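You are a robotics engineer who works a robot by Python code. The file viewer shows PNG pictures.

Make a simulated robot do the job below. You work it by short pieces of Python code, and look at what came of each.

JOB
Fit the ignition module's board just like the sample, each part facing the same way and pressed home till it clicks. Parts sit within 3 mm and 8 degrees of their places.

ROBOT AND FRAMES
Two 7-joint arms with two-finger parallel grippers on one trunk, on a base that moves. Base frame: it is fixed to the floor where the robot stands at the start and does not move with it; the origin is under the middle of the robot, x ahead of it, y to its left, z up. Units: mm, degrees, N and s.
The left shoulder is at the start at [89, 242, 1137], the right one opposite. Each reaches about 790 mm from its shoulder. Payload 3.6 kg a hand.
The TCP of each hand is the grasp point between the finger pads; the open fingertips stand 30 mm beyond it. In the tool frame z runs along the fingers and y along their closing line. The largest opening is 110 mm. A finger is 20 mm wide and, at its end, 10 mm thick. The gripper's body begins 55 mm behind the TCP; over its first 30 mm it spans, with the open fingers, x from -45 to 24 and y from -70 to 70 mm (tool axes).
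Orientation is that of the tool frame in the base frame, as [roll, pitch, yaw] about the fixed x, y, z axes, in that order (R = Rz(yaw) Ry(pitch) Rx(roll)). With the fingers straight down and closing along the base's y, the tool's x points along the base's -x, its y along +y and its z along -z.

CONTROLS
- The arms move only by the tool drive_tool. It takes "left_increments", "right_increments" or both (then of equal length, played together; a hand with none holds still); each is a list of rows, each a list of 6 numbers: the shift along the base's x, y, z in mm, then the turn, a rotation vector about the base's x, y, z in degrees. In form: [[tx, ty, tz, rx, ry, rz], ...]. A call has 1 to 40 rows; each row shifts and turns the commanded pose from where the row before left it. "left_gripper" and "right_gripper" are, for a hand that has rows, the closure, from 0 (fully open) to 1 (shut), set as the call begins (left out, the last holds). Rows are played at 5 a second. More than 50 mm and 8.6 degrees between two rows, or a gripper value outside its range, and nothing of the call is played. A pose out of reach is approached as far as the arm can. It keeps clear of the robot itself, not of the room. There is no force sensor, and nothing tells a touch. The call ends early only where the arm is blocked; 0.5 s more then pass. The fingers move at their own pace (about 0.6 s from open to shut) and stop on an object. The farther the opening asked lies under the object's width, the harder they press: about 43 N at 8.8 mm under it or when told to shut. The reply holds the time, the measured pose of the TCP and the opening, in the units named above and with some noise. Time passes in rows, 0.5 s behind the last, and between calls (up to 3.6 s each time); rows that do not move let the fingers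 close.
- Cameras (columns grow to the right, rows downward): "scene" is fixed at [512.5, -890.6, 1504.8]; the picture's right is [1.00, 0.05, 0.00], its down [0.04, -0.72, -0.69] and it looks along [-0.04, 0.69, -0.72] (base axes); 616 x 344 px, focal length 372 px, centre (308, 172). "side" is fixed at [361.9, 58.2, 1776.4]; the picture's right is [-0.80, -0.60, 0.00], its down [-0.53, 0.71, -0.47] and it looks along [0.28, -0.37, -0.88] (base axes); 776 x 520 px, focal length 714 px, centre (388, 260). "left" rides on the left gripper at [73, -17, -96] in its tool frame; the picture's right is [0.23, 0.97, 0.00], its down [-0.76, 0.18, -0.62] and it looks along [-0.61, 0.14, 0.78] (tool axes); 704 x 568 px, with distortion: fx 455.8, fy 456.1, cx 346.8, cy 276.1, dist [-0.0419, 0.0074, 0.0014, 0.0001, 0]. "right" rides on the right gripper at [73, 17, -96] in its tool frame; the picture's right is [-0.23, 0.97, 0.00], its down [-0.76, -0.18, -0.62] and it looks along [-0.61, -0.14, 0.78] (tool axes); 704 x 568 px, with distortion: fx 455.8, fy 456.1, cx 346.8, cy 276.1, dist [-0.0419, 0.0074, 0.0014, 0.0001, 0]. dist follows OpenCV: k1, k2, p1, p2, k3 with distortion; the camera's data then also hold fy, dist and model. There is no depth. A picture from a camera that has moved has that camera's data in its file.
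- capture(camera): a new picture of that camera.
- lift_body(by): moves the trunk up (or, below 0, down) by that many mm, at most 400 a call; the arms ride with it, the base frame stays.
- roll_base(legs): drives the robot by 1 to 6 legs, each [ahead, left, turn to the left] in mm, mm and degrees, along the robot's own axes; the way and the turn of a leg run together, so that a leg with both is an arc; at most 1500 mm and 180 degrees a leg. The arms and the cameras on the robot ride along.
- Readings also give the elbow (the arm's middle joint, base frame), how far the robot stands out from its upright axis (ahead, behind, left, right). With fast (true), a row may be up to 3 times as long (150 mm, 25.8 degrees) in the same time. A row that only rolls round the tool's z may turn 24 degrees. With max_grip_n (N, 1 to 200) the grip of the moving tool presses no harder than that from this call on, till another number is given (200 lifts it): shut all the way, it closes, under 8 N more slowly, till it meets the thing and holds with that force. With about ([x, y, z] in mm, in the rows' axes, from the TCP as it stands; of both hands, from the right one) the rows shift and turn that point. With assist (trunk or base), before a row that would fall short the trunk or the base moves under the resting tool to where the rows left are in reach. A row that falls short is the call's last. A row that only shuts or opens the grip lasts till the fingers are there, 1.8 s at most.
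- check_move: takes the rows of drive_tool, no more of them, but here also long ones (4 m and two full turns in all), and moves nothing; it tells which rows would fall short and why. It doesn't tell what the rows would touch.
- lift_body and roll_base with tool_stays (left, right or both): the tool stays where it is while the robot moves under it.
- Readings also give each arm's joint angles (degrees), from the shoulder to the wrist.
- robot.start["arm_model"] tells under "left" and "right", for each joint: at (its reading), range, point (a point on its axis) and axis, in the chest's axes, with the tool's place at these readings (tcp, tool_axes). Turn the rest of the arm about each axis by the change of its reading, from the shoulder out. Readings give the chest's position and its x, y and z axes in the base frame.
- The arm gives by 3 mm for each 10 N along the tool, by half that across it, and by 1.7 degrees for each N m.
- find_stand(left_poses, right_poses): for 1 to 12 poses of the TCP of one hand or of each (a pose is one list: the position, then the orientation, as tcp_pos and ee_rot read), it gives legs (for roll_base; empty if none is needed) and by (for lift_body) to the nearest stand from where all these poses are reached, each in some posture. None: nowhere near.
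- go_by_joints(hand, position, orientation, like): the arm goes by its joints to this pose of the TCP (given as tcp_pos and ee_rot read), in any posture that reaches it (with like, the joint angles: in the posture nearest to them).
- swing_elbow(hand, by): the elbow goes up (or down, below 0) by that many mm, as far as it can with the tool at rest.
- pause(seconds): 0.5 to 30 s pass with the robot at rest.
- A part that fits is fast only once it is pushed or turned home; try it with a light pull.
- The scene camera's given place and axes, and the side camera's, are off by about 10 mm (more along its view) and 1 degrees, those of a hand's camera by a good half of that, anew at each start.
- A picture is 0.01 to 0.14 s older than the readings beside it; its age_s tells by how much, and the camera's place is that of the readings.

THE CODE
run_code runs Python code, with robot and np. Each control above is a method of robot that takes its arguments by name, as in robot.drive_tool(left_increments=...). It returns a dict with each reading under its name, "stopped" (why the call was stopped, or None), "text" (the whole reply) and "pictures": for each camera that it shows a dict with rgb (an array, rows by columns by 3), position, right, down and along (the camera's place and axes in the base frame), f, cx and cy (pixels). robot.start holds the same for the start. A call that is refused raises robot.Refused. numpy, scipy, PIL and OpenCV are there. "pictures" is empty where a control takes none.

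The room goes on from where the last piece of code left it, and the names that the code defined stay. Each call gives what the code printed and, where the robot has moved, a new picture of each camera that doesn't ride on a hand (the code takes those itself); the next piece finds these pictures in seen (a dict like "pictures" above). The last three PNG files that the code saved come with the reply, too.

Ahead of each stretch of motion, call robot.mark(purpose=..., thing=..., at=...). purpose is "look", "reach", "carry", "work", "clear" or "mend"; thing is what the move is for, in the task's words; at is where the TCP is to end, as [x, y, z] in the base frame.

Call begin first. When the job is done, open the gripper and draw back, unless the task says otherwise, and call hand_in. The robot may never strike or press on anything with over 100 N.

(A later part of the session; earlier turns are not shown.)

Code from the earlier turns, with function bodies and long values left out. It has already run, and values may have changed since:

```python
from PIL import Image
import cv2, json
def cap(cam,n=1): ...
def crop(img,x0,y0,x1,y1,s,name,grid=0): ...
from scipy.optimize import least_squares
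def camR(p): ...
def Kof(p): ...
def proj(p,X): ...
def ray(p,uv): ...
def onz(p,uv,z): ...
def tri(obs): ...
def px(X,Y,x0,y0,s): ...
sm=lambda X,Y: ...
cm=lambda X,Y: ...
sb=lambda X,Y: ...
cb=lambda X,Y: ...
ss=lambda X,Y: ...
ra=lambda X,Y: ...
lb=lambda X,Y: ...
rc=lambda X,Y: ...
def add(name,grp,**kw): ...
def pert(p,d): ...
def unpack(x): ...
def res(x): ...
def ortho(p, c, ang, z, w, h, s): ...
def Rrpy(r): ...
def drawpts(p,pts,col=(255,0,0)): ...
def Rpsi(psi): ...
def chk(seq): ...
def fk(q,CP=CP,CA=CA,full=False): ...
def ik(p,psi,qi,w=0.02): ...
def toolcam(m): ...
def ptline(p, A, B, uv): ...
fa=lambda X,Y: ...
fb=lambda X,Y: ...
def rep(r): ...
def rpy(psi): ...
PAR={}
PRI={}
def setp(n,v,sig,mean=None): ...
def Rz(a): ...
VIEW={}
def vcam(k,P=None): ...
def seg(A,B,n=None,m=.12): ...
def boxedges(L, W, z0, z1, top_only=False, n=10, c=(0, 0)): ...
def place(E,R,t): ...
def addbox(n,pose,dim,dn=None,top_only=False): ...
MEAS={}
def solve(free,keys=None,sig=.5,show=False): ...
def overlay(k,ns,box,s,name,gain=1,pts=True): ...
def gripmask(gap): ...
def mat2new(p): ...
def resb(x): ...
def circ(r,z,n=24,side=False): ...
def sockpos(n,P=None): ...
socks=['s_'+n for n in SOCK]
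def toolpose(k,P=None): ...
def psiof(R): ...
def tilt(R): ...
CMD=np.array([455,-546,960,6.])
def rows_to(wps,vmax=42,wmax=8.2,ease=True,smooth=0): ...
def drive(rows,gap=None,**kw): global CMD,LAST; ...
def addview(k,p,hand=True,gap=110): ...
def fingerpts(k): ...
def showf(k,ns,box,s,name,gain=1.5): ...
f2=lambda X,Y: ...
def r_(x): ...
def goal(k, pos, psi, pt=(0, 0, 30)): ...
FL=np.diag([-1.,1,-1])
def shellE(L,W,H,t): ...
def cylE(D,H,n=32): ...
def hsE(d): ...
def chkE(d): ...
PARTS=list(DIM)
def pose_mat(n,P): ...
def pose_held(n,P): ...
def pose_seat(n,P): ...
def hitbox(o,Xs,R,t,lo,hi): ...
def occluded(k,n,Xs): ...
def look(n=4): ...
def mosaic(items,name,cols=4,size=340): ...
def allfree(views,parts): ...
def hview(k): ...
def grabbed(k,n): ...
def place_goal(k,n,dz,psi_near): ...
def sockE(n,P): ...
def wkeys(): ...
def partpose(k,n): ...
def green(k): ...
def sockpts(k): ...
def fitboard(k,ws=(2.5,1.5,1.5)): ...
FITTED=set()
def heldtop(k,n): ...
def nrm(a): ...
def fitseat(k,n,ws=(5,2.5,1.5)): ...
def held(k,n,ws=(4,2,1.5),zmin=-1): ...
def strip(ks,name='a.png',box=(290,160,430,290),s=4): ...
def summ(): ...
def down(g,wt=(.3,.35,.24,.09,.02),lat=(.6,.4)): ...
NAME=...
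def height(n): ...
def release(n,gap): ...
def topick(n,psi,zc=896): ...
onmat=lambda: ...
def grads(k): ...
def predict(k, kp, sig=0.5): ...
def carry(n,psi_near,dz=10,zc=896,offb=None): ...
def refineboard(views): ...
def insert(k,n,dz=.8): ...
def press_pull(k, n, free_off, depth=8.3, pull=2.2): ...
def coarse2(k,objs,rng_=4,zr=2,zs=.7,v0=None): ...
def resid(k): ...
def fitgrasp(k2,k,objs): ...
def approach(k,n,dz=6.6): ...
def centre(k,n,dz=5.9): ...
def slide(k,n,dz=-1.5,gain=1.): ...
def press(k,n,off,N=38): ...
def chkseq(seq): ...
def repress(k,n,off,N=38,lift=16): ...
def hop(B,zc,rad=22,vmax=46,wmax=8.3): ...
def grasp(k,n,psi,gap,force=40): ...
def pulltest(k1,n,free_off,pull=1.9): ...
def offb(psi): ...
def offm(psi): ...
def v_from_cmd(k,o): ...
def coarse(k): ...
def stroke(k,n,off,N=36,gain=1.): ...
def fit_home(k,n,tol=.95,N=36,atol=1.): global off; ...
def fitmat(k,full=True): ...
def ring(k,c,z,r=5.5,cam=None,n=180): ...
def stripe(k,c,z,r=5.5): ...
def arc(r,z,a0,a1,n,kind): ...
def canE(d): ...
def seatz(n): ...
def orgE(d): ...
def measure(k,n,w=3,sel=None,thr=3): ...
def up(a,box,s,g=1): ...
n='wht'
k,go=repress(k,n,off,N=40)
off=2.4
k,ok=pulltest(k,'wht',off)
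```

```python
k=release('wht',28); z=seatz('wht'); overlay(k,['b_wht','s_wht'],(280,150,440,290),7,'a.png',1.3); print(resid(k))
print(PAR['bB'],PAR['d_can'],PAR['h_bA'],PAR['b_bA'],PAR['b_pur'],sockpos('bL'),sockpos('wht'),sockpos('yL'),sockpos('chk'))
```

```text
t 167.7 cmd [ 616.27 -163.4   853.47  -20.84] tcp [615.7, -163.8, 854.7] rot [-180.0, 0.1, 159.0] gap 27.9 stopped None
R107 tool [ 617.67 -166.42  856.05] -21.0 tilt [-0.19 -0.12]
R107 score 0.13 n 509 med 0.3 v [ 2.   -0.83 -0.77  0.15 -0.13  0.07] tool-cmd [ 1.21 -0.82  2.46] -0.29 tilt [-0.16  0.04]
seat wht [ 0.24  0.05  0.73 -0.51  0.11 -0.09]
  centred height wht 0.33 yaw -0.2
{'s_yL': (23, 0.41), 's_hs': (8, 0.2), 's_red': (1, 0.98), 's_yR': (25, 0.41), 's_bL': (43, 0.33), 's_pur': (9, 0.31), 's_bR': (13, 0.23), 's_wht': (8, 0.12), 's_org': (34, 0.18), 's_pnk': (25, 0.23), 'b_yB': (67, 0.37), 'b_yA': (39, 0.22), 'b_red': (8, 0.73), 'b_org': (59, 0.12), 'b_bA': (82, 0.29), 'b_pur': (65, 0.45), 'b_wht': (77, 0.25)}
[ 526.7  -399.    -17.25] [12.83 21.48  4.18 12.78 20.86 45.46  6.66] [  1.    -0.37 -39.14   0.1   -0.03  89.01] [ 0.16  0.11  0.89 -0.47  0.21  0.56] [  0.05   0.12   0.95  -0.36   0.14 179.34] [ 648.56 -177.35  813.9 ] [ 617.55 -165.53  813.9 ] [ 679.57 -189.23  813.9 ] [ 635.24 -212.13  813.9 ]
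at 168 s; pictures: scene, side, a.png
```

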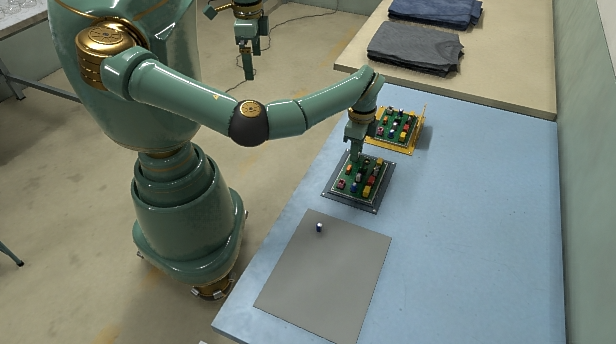

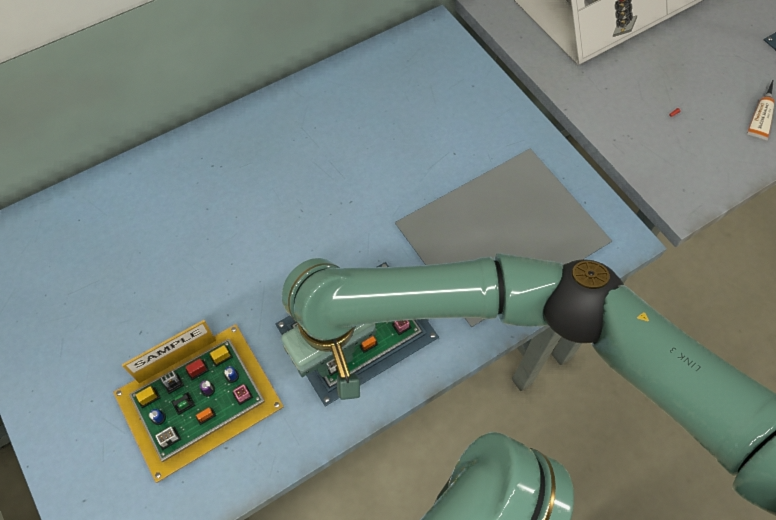

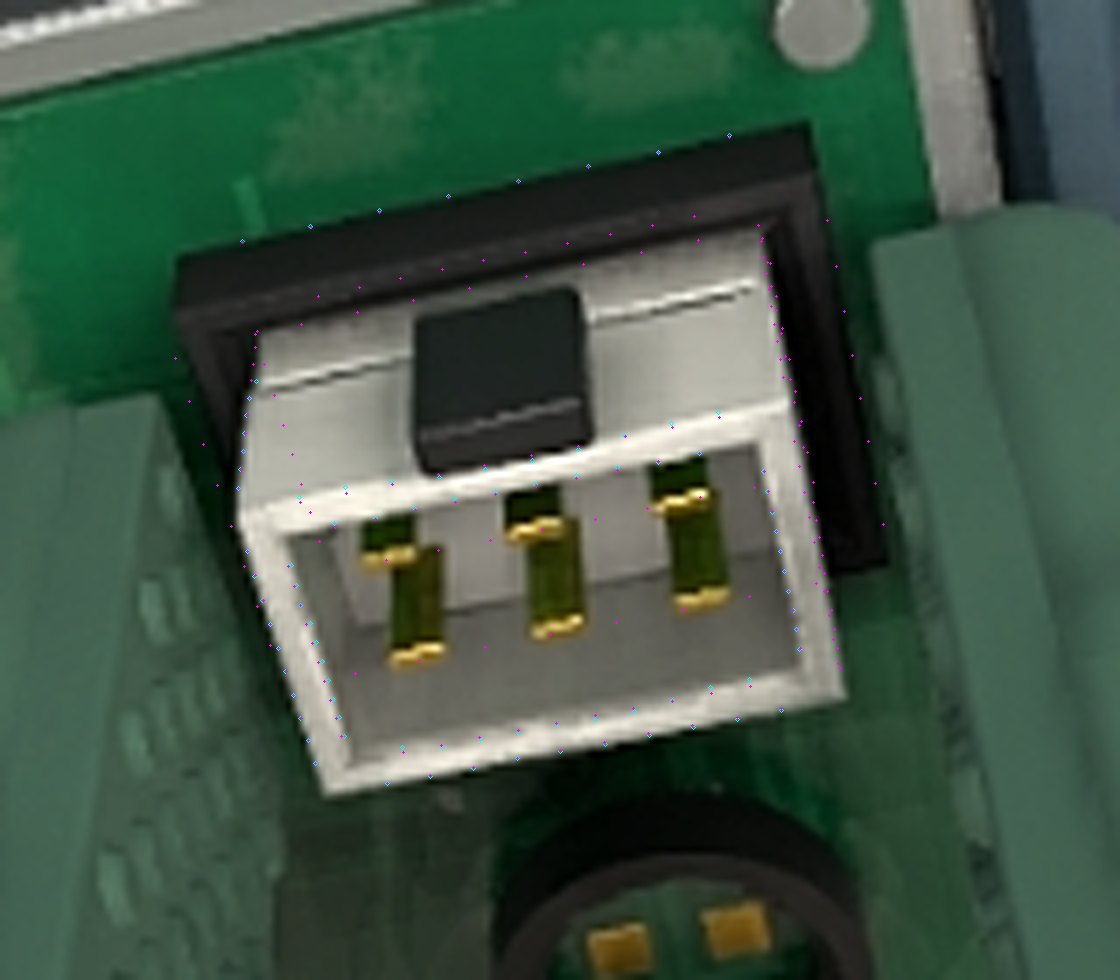

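```python
FITTED.add('wht')
n='bB'; psi=PAR[n][2]; OFFM=offm(psi)+[.5,-.5,0,0]
k=topick(n,psi,zc=895); fitmat(k); print(resid(k)); print(PAR[n],PAR['d_can'])
overlay(k,['mat']+onmat(),(0,0,704,568),2,'a.png',1.2); overlay(k,['bB'],(300,140,410,240),9,'b.png',1.2)
```

```text
14 every row is in reach
t 170.5 cmd [ 526.04 -396.19  865.36  -17.25] tcp [526.1, -397.7, 864.9] rot [-180.0, 0.0, 162.7] gap 27.9 stopped None
R108 tool [ 527.54 -400.56  866.68] -17.24 tilt [-0.3 -0. ]
R108 score 10.7 [ 1.12 -0.53 -0.  ] tool-cmd [ 1.4  -2.83  0.77] -0.06 tilt [-0.24 -0.07]
{'mat': (61, 0.17), 'bB': (65, 0.15)}
[ 526.66 -399.    -17.19] [12.83 21.47  4.18 12.79 20.84 45.43  6.66]
at 171 s; pictures: scene, side, a.png, b.png
```

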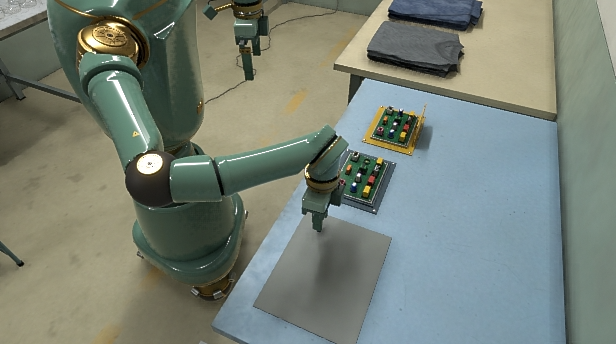

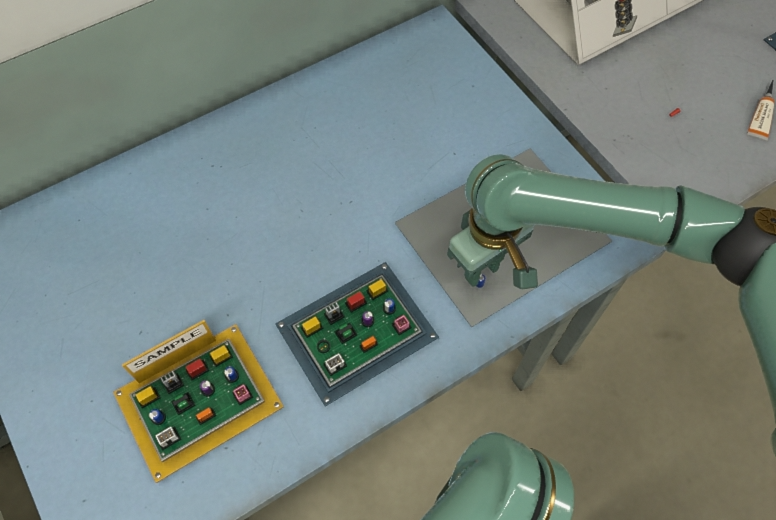

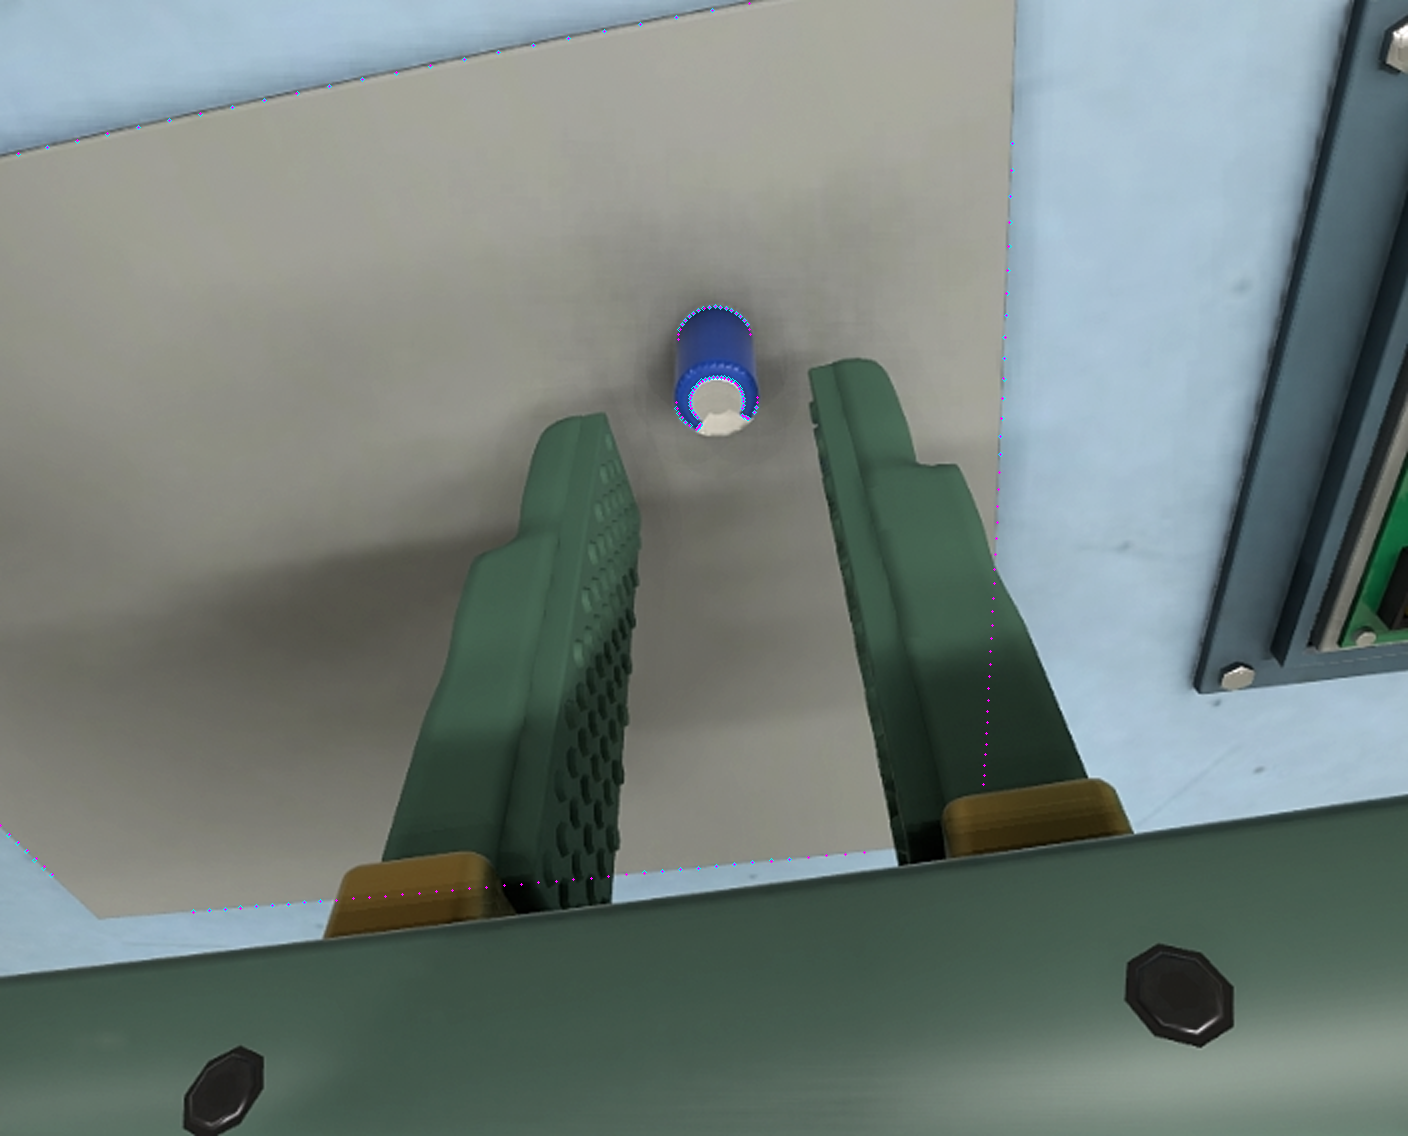

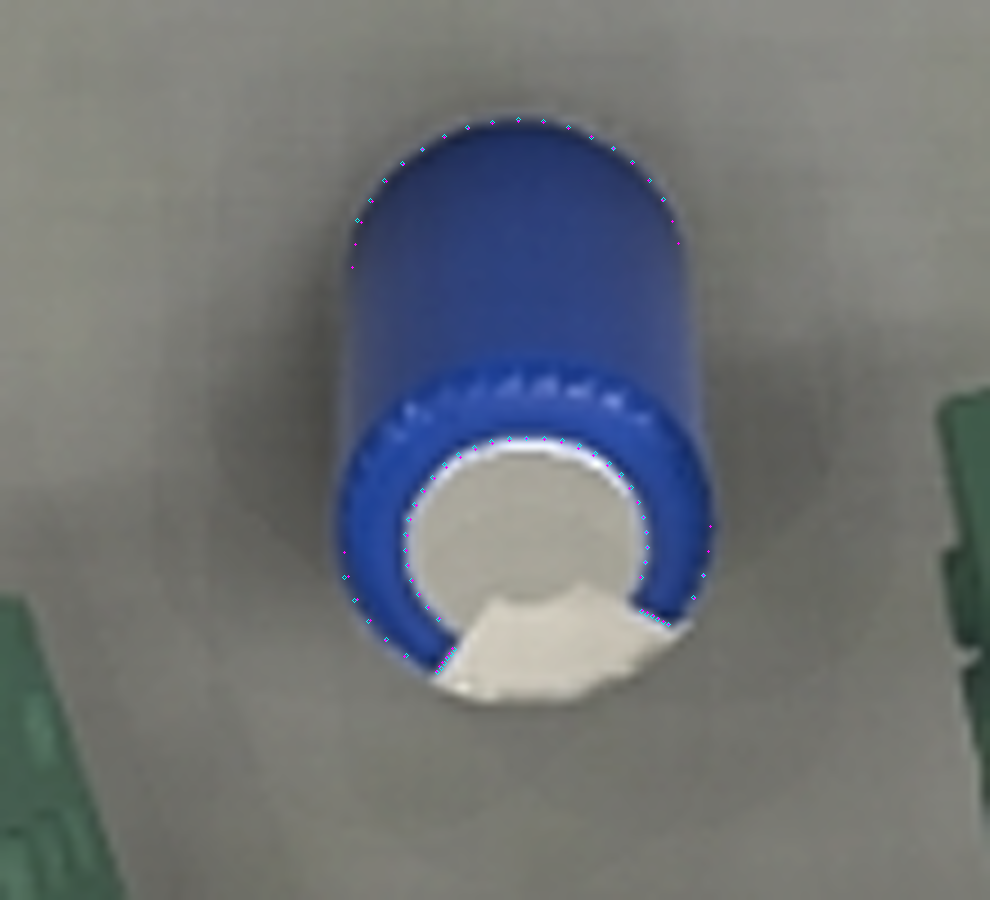

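```python
n='bB'
k=grasp(k,n,PAR[n][2],24)
PRI['h_'+n][0][1]=-.35; PRI['h_'+n][1][1]=.3; kk=held(k,n); overlay(kk,['h_'+n],(290,150,430,320),6,'a.png',1.8)
p,R=toolpose(k); print('from scene',(R@FL).T@(np.r_[PAR[n][:2],PAR['zm']]-p), PAR['h_'+n])
```

```text
step [ -0.82   0.14 -23.25   0.13]
t 171.6 cmd [ 525.22 -396.05  842.11  -17.13] tcp [526.2, -397.4, 842.3] rot [-180.0, -0.1, 162.7] gap 23.7 stopped None
R109 tool [ 527.19 -400.16  844.75] -17.39 tilt [-0.26  0.09]
R109 height [40.68] tool-cmd [ 2.19 -2.34  0.96] {'mat': (38, 0.08), 'bB': (65, 0.15)}
part in hand before closing [ -0.61  -0.67 -40.68]
t 172.2 cmd [ 525.22 -396.05  842.11  -17.13] tcp [527.6, -398.0, 842.7] rot [-180.0, -0.1, 162.7] gap 11.6 stopped None
R110 tool [ 527.65 -400.44  844.21] -17.4 tilt [-0.24  0.11]
height change 0.06538772843623519 {'mat': (49, 0.1)}
expected [ -0.74  -0.22 -40.45   0.     0.     0.14]
held bB [ -0.75  -0.29 -40.44   0.16   0.04   0.85]
held bB [ -0.75  -0.38 -40.44  -0.04   0.03   0.82]
from scene [ -1.02  -0.18 -40.88] [ -0.75  -0.38 -40.44  -0.04   0.03   0.82]
at 172 s; pictures: scene, side, b.png, a.png
```

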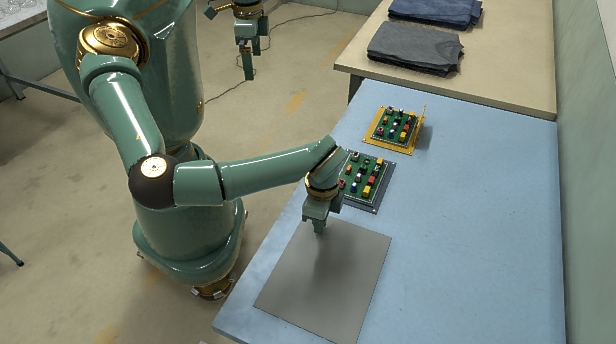

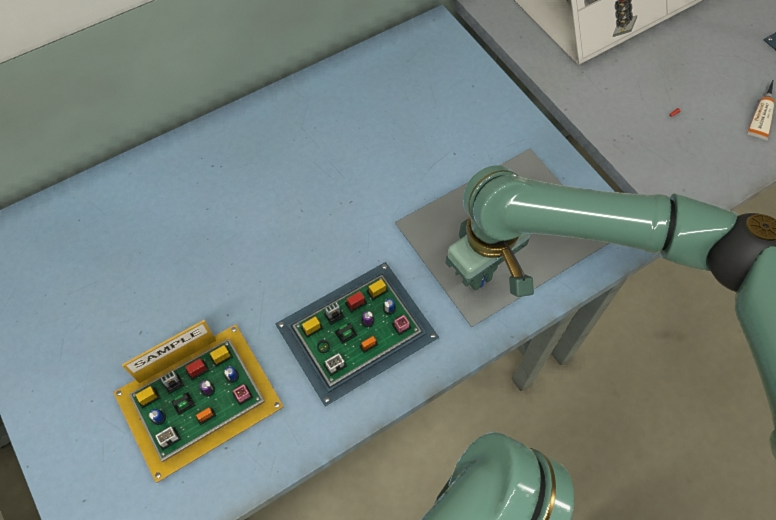

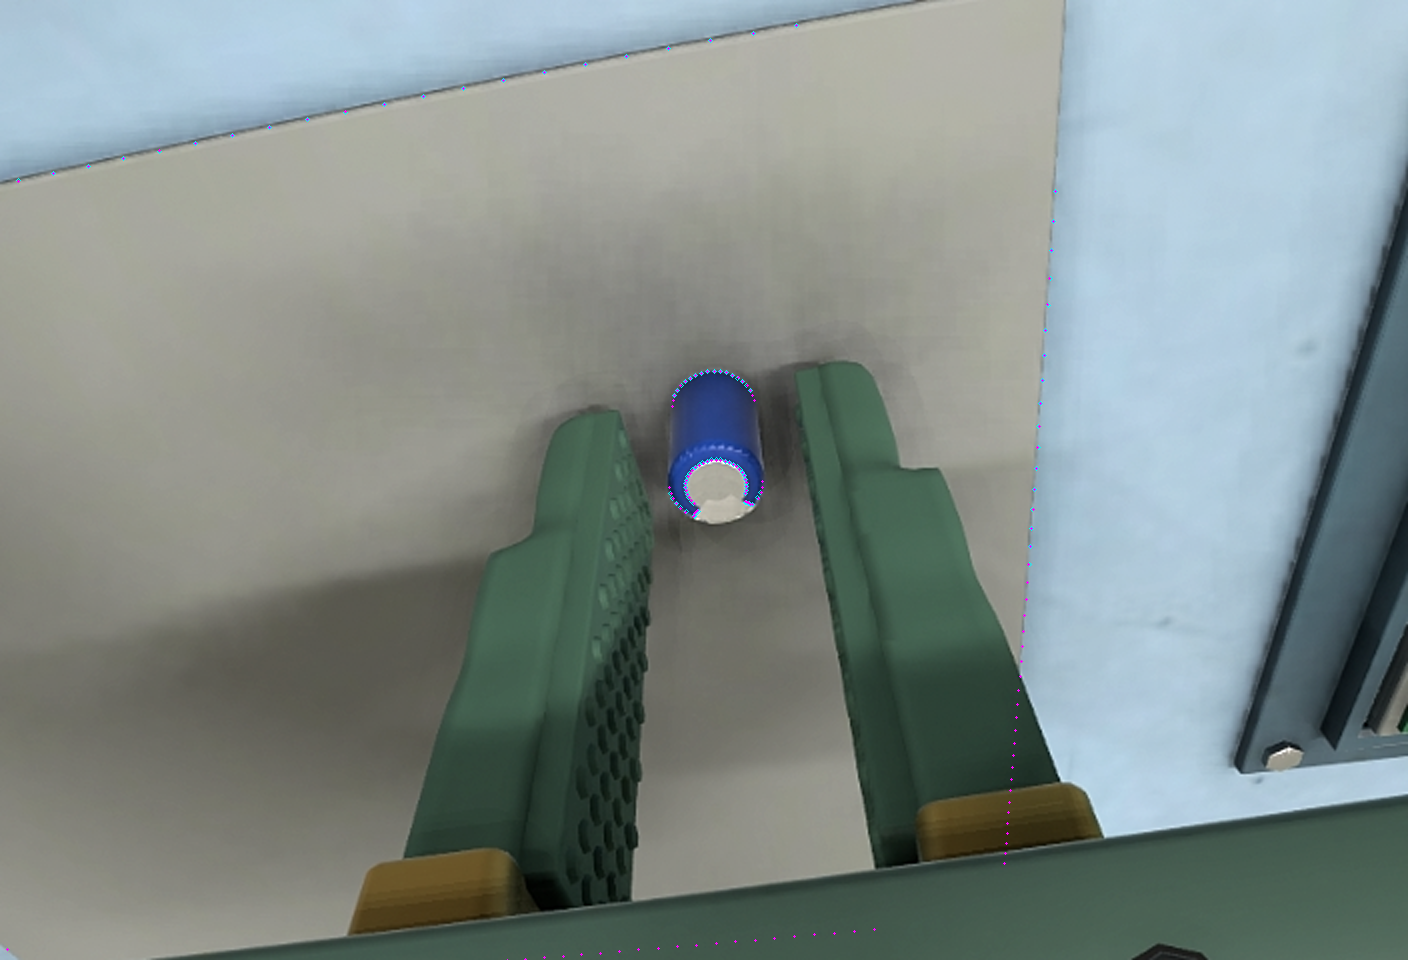

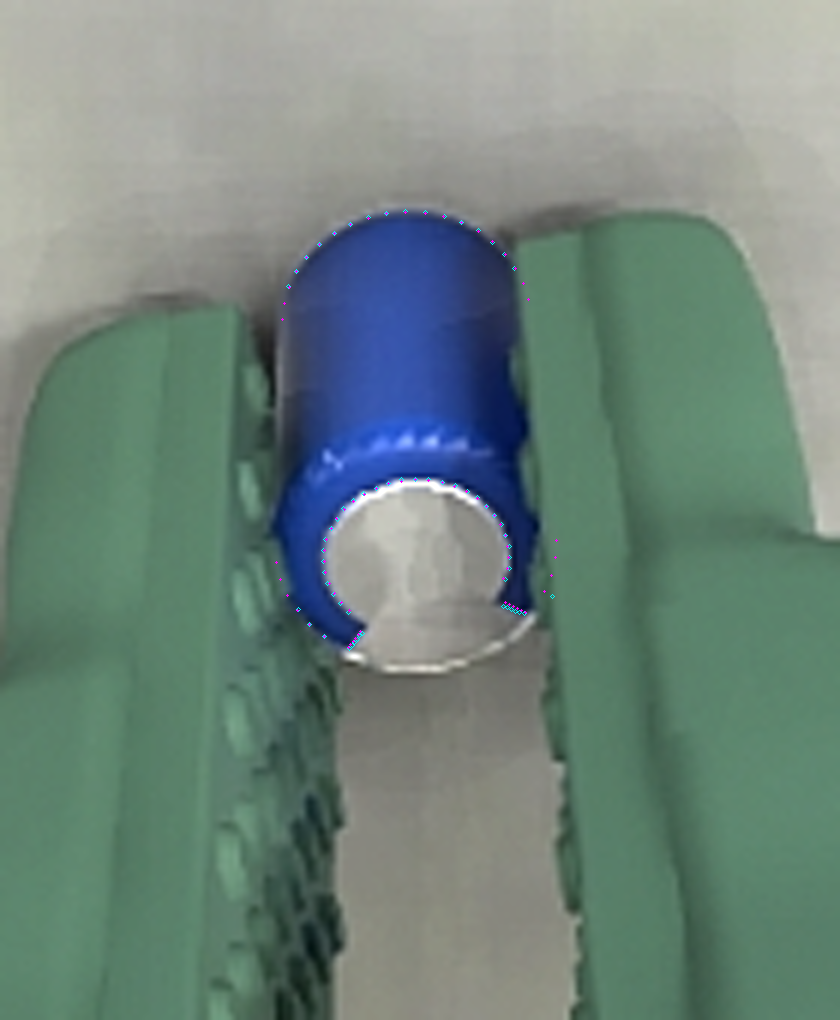

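```python
k=carry('bB',69,dz=8.3,zc=897,offb=offb(69)+[.2,-.5,.2,0]); print(resid(k))
```

```text
19 every row is in reach
t 176.2 cmd [ 647.64 -173.36  860.84   68.22] tcp [649.2, -175.2, 861.4] rot [-179.8, 0.1, -111.8] gap 11.6 stopped None
R111 tool [ 651.03 -175.7   863.51] 68.18 tilt [ 0.04 -0.51]
R111 score 0.17 n 271 med 0.36 v [ 0.74 -0.87 -0.08  0.19 -0.03  0.22] tool-cmd [ 2.24 -2.81  1.93] -0.23 tilt [-0.05 -0.31]
held bB [ -0.72  -0.33 -40.44  -0.04   0.27   0.81]
part in socket frame [ 0.89 -1.34  8.43] angles [-0.34  0.21 -0.24]
{'s_yL': (17, 0.38), 's_hs': (17, 0.28), 's_bL': (15, 0.26), 's_chk': (9, 0.14), 's_wht': (15, 1.24), 's_org': (8, 0.1), 'b_yA': (64, 0.45), 'b_red': (2, 0.07), 'b_org': (18, 0.99), 'b_wht': (106, 0.3)}
at 176 s; pictures: scene, side, a.png, b.png
```

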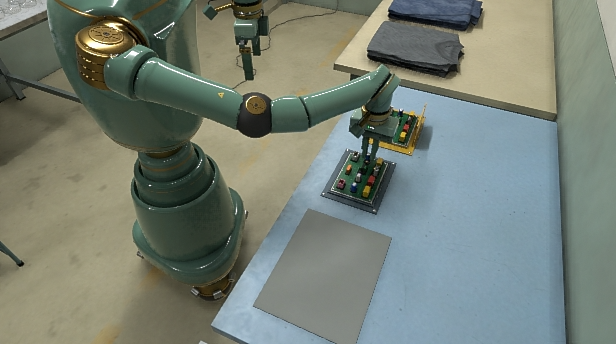

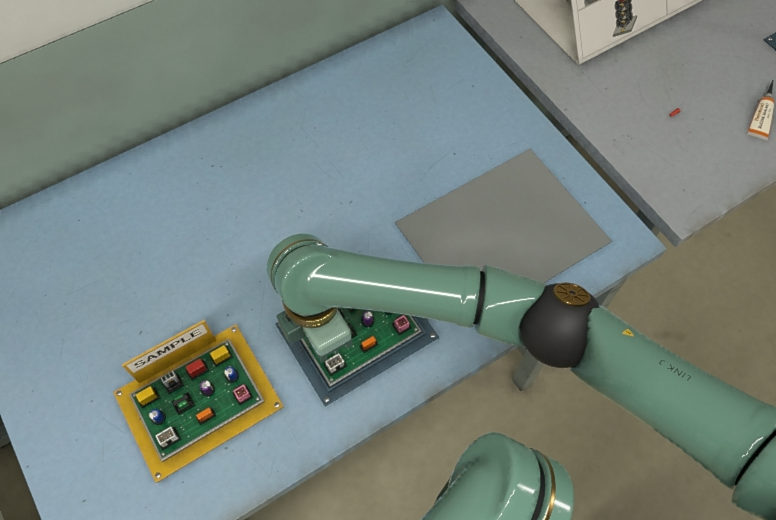

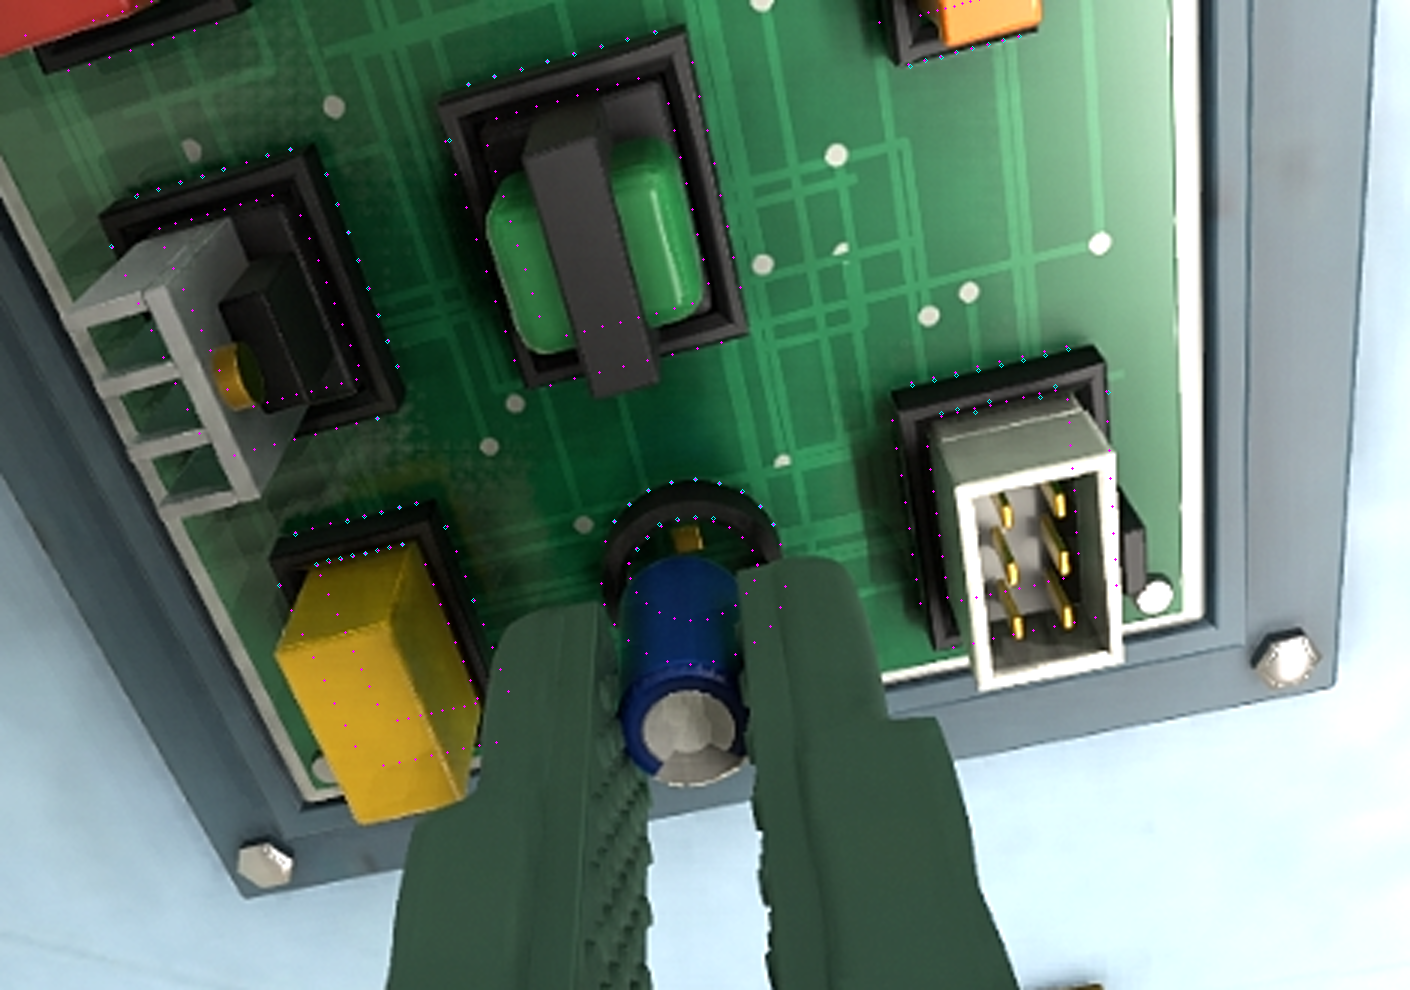

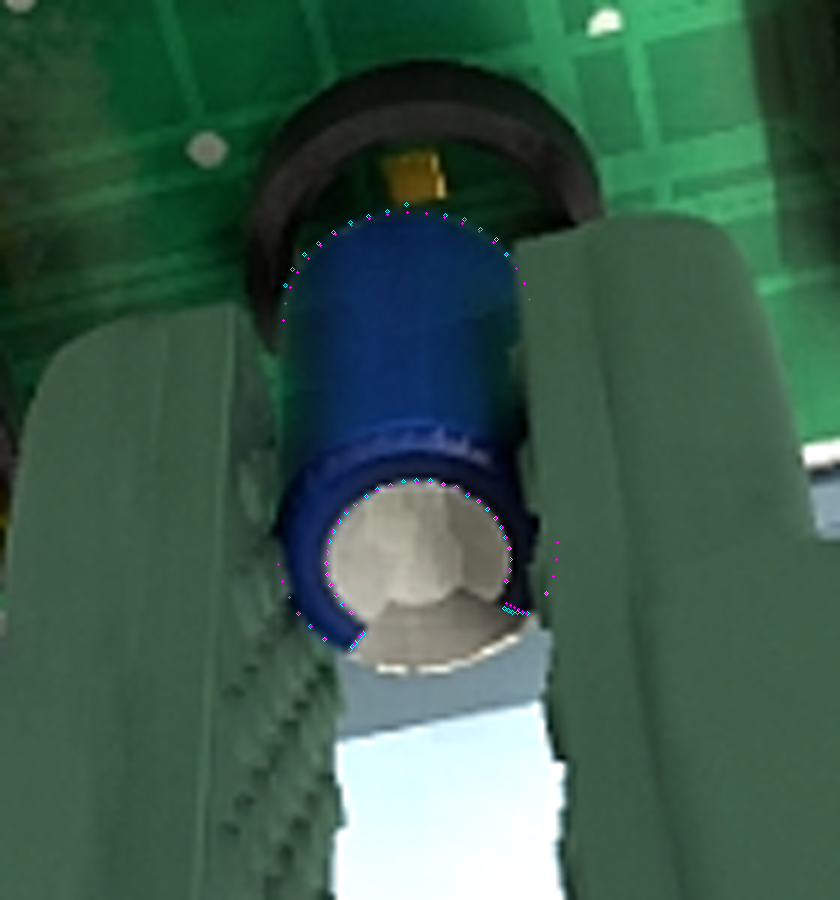

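```python
v=PAR['v_'+k].copy()
solve(['v_'+k],keys=[q for q in MEAS if q[0]==k and q[1].startswith('s_')],sig=.35); partpose(k,'bB'); print(resid(k))
PAR['v_'+k]=v.copy()
solve(['v_'+k,'b_wht','b_org','b_yA']+['v_R107'],keys=[q for q in MEAS if q[0] in(k,'R107') or q[1] in('b_wht','b_org','b_yA')],sig=.35); partpose(k,'bB'); print(resid(k),PAR['b_wht'],PAR['b_org'],PAR['b_yA'])
overlay(k,['s_bL','s_wht','s_chk'],(270,0,520,240),6,'a.png',1.7)
```

```text
part in socket frame [ 0.88 -1.26  8.35] angles [-0.51  0.08 -0.21]
{'s_yL': (17, 0.29), 's_hs': (17, 0.13), 's_bL': (15, 0.26), 's_chk': (9, 0.08), 's_wht': (15, 0.93), 's_org': (8, 0.26), 'b_yA': (64, 0.41), 'b_red': (2, 0.29), 'b_org': (18, 0.63), 'b_wht': (106, 0.52)}
part in socket frame [ 0.94 -1.4   8.09] angles [-0.51  0.12 -0.16]
{'s_yL': (17, 0.36), 's_hs': (17, 0.45), 's_bL': (15, 0.27), 's_chk': (9, 0.14), 's_wht': (15, 0.7), 's_org': (8, 0.32), 'b_yA': (64, 0.42), 'b_red': (2, 0.23), 'b_org': (18, 0.23), 'b_wht': (106, 0.17)} [ 0.26  0.07  0.41 -0.17 -0.61 -0.24] [-0.2  -0.22  0.57 -1.06  0.83 -0.64] [-0.03 -0.01  0.41 -0.09  0.06  0.86]
at 176 s; pictures: a.png
```

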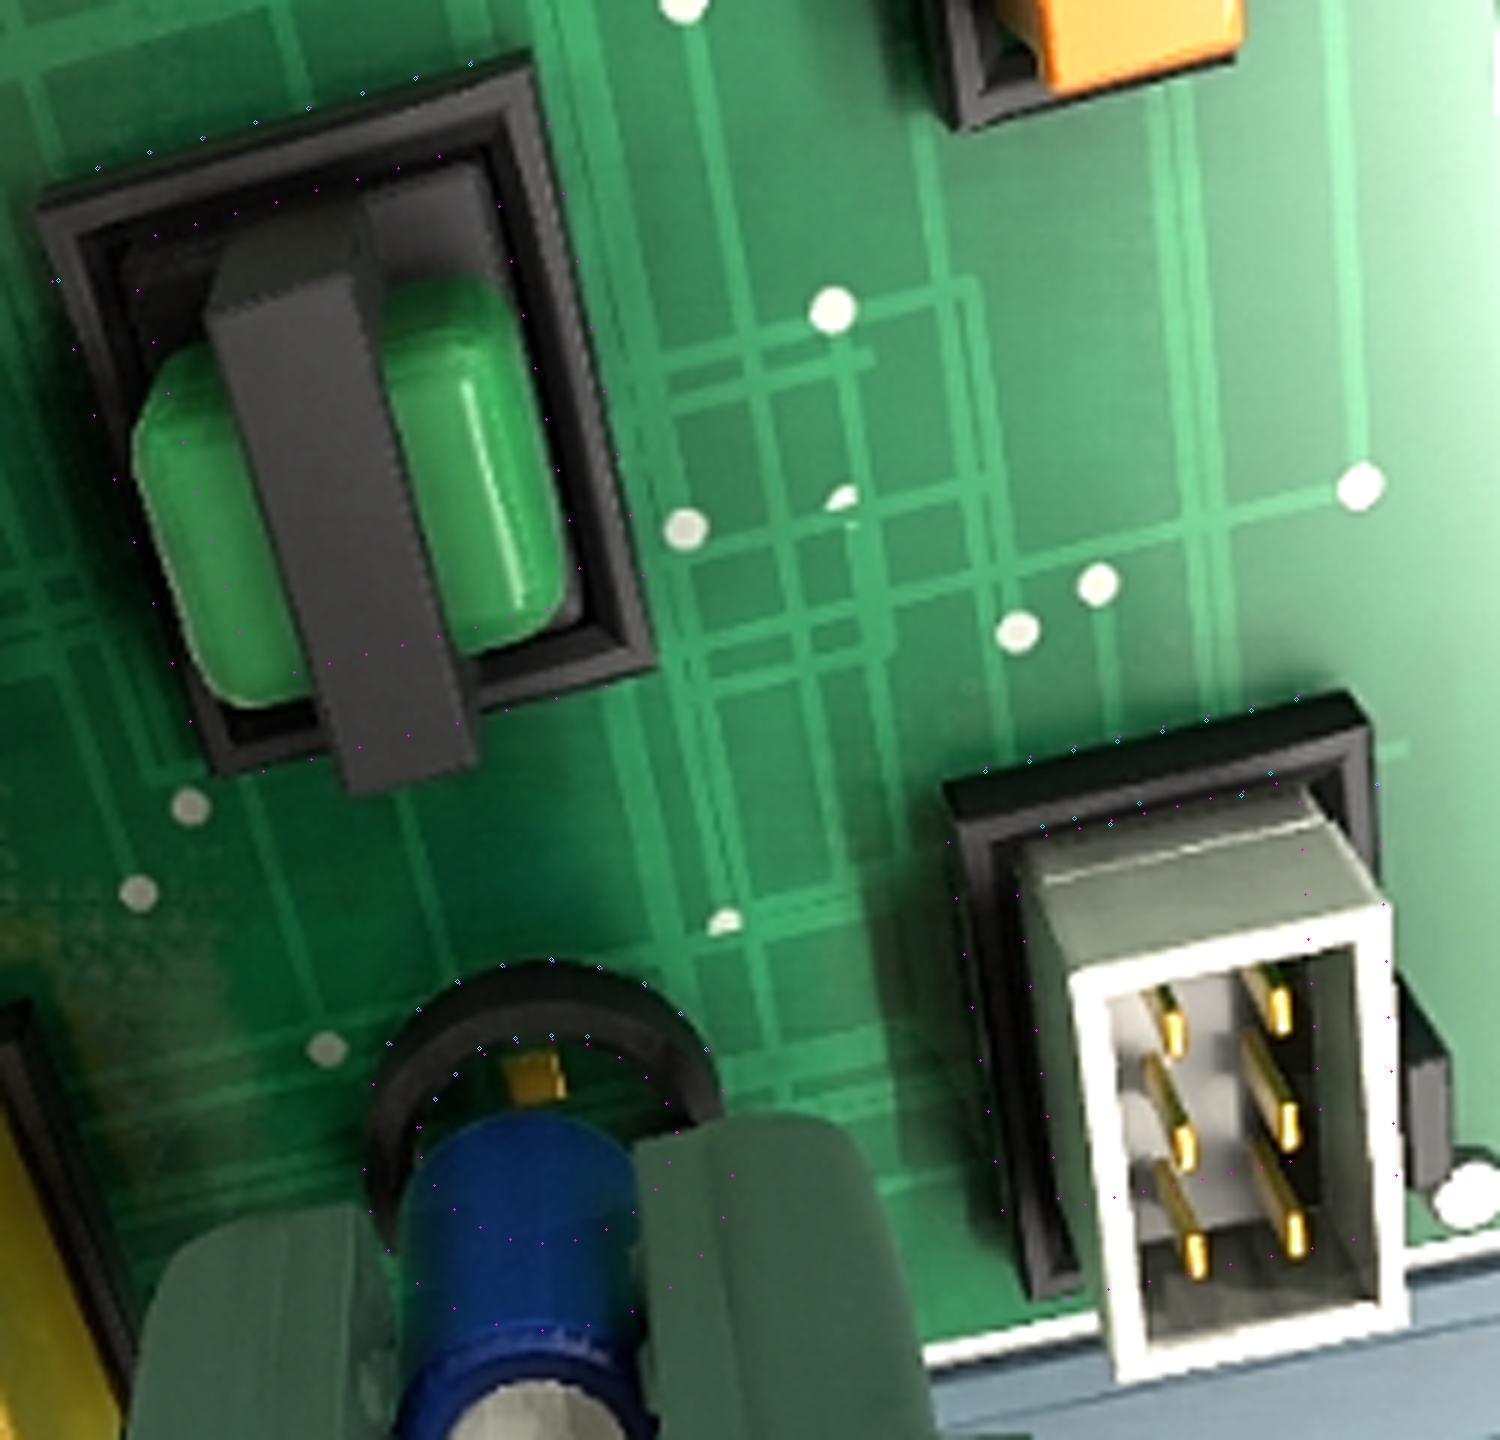

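```python
PAR['v_'+k]=v.copy(); EB=(0,-.1)
k,ok=fit_home(k,'bB',N=38); print(ok)
```

```text
part in socket frame [ 0.89 -1.34  8.43] angles [-0.34  0.21 -0.24]
step [-1.57 -0.36 -1.93  0.24]
t 176.9 cmd [ 646.07 -173.71  858.91   68.45] tcp [649.4, -175.1, 859.1] rot [-179.8, 0.1, -111.4] gap 11.6 stopped None
R112 tool [ 649.75 -176.19  861.78] 68.77 tilt [ 0.07 -0.42]
R112 score 0.18 n 259 med 0.29 v [ 0.89 -1.45  0.21  0.17 -0.13  0.17] tool-cmd [ 2.45 -3.19  1.57] 0.1 tilt [-0.07 -0.32]
part in socket frame [-0.29 -0.36  6.14] angles [-0.36  0.22  0.33]
part in socket frame [-0.29 -0.36  6.14] angles [-0.36  0.22  0.33]
part in socket frame [-0.29 -0.36  6.14] angles [-0.36  0.22  0.33]
t 178.6 cmd [ 645.93 -173.35  841.47   68.19] tcp [647.0, -175.4, 852.7] rot [-179.5, 0.1, -111.9] gap 11.6 stopped None
R113 tool [ 649.27 -175.54  854.49] 68.02 tilt [-0.1  -0.67]
R113 score 0.17 n 258 med 0.3 v [ 0.55 -1.03 -0.44  0.07 -0.07  0.03] tool-cmd [ 2.32 -2.95 12.61] -0.24 tilt [-0.18 -0.66]
part in socket frame [ 0.19 -0.13 -0.25] angles [-0.71  0.2  -0.28]
part in socket frame [ 0.19 -0.13 -0.25] angles [-0.71  0.2  -0.28]
t 180.1 cmd [ 645.93 -173.35  854.52   68.19] tcp [647.2, -175.4, 852.7] rot [-179.8, 0.0, -112.0] gap 11.6 stopped None
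R114 tool [ 650.55 -175.68  854.14] 68.06 tilt [-0.08 -0.45]
R114 score 0.17 n 226 med 0.45 v [ 3.82 -0.67 -2.04  0.24 -0.82 -0.14] tool-cmd [ 1.64 -2.93  0.5 ] -0.53 tilt [-0.7  -0.91]
part in socket frame [-0.32  0.22  0.69] angles [-1.13  0.59 -0.56]
rose 0.94 under 3.6 N
False
at 180 s; pictures: scene, side, a.png
```

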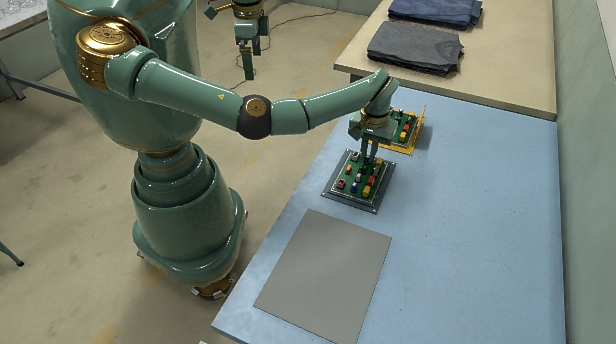

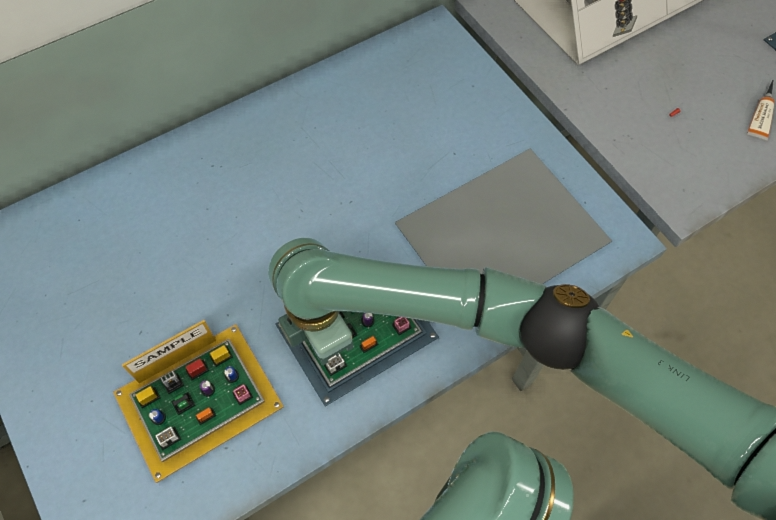

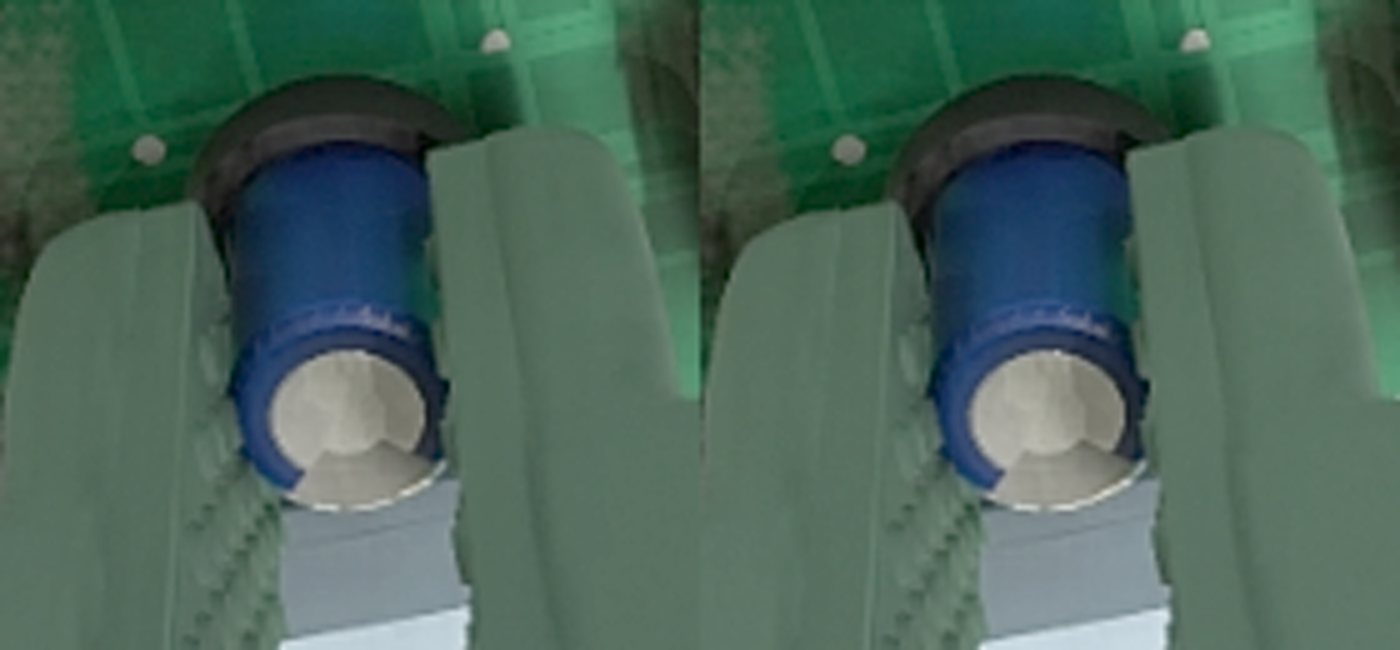

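```python
k1,k2='R113','R114'
# start R114 from R113's camera pose
c1=vcam(k1)
def rsd(x):
    P=dict(PAR); P['v_'+k2]=x; c=vcam(k2,P); return np.r_[c['position']-c1['position'],(camR(c)-camR(c1)).ravel()*100]
PAR['v_'+k2]=least_squares(rsd,PAR['v_'+k2]).x; PRI['v_'+k2]=(PAR['v_'+k2].copy(),np.array([3,3,3,.6,.6,.6]))
objs=socks+['b_'+m for m in PARTS if VIEW[k2]['state'][m]=='seat' and m in FITTED]
for w in(3,2,1.5,1.5):
    for m in objs: measure(k2,m,w)
    solve(['v_'+k2],keys=[q for q in MEAS if q[0]==k2],sig=.3)
print(resid(k1)); print(resid(k2)); e1,_=partpose(k1,'bB'); e2,_=partpose(k2,'bB')
print('rose',e2[2]-e1[2],'pull',(CMD[2]+off-toolpose(k2)[0][2])/.3,off)
g1,g2=[cv2.cvtColor(VIEW[q]['p']['rgb'],cv2.COLOR_RGB2GRAY) for q in(k1,k2)]
pts=cv2.goodFeaturesToTrack(g1[:330],120,.02,10); p2,st,_=cv2.calcOpticalFlowPyrLK(g1,g2,pts,None,winSize=(15,15))
im=cv2.resize(VIEW[k1]['p']['rgb'][:400],None,fx=2,fy=2)
for a,b in zip(pts[:,0],p2[:,0]): cv2.line(im,tuple((a*2).astype(int).tolist()),tuple((a*2+(b-a)*30).astype(int).tolist()),(255,0,255),2); cv2.circle(im,tuple((a*2).astype(int).tolist()),3,(0,255,255),-1)
Image.fromarray(im).save('a.png'); d=(p2-pts)[:,0]; near=np.linalg.norm(pts[:,0]-[358,195],axis=1)<70; print(np.c_[pts[near,0],d[near]])
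```

```text
{'s_yL': (13, 0.46), 's_hs': (16, 0.32), 's_bL': (9, 0.55), 's_chk': (10, 0.12), 's_wht': (16, 0.73), 's_org': (3, 0.2), 'b_yA': (63, 0.32), 'b_red': (8, 0.29), 'b_org': (19, 0.23), 'b_wht': (101, 0.23)}
{'s_yL': (14, 0.44), 's_hs': (15, 0.54), 's_bL': (10, 0.54), 's_chk': (10, 0.11), 's_wht': (16, 0.57), 's_org': (3, 0.15), 'b_yA': (63, 0.39), 'b_red': (7, 0.21), 'b_org': (20, 0.23), 'b_wht': (102, 0.21)}
part in socket frame [ 0.19 -0.13 -0.25] angles [-0.71  0.2  -0.28]
part in socket frame [ 0.18 -0.15 -0.21] angles [-0.6   0.41 -0.29]
rose 0.04075914616907994 pull 6.53472103911137 1.5689978785717358
[[350.   254.    -0.13   0.01]
 [387.   169.    -0.25  -0.06]
 [376.   256.     0.09  -0.05]
 [362.   230.     0.04  -0.04]]
at 180 s; pictures: a.png
```

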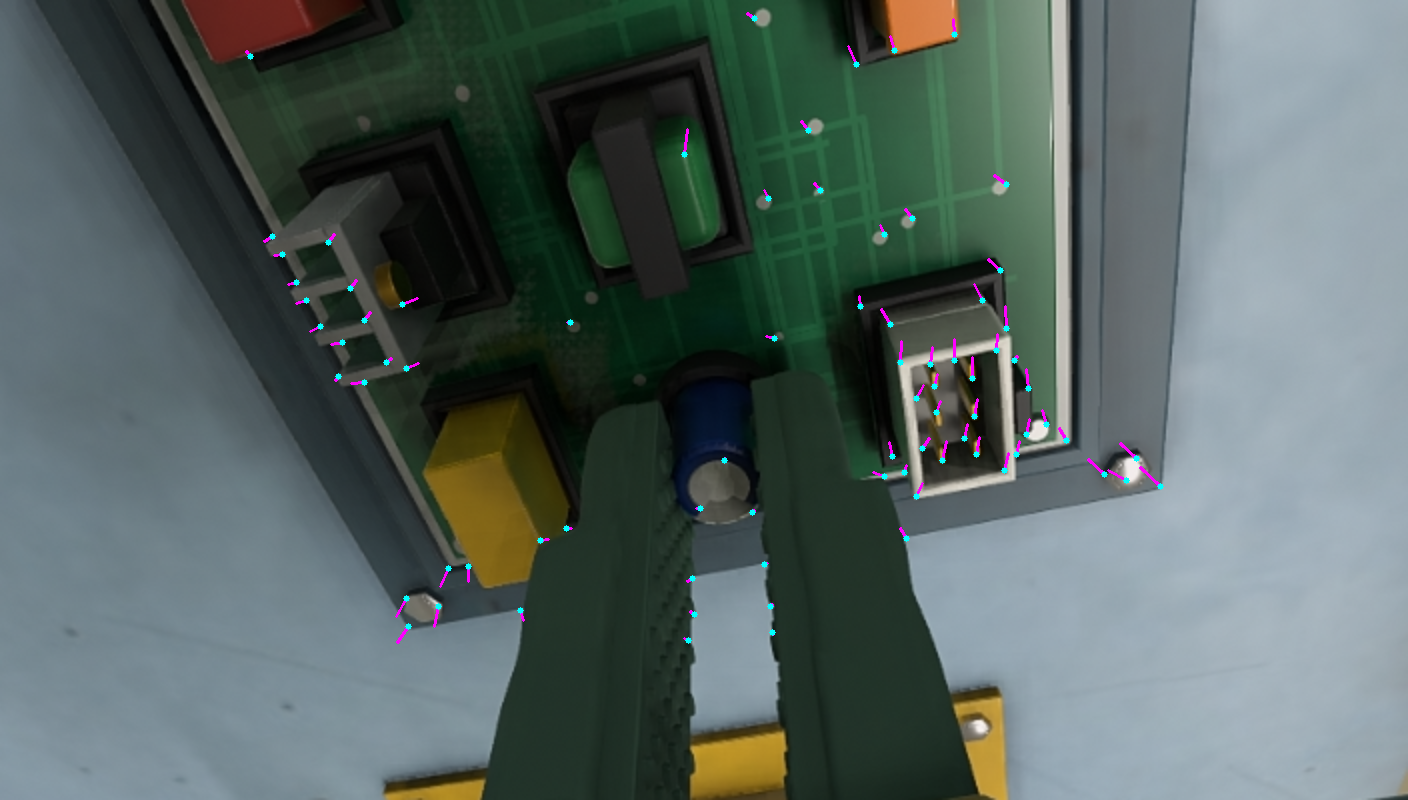

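```python
k=release('bB',19); z=seatz('bB'); overlay(k,['b_bB','s_bL'],(280,150,440,290),7,'a.png',1.6); print(resid(k))
```

```text
t 180.8 cmd [ 645.93 -173.35  854.52   68.19] tcp [646.8, -173.7, 853.9] rot [-179.8, -0.1, -111.9] gap 18.6 stopped None
R115 tool [ 648.6  -173.86  855.51] 68.13 tilt [-0.16 -0.4 ]
R115 score 0.17 n 240 med 0.31 v [-0.29 -0.85 -1.9   0.1  -0.04  0.08] tool-cmd [ 1.81 -2.38  1.82] -0.15 tilt [-0.23 -0.32]
seat bB [ 0.03  0.02  0.37 -0.06 -0.01 -0.83]
  centred height bB 0.39 yaw -0.7
{'s_yL': (14, 0.23), 's_hs': (17, 0.32), 's_bL': (11, 0.44), 's_chk': (10, 0.15), 's_wht': (16, 0.64), 's_org': (3, 0.22), 'b_yA': (55, 0.33), 'b_red': (6, 0.32), 'b_org': (20, 0.23), 'b_wht': (88, 0.29), 'b_bB': (49, 0.09)}
at 181 s; pictures: scene, side, a.png
```

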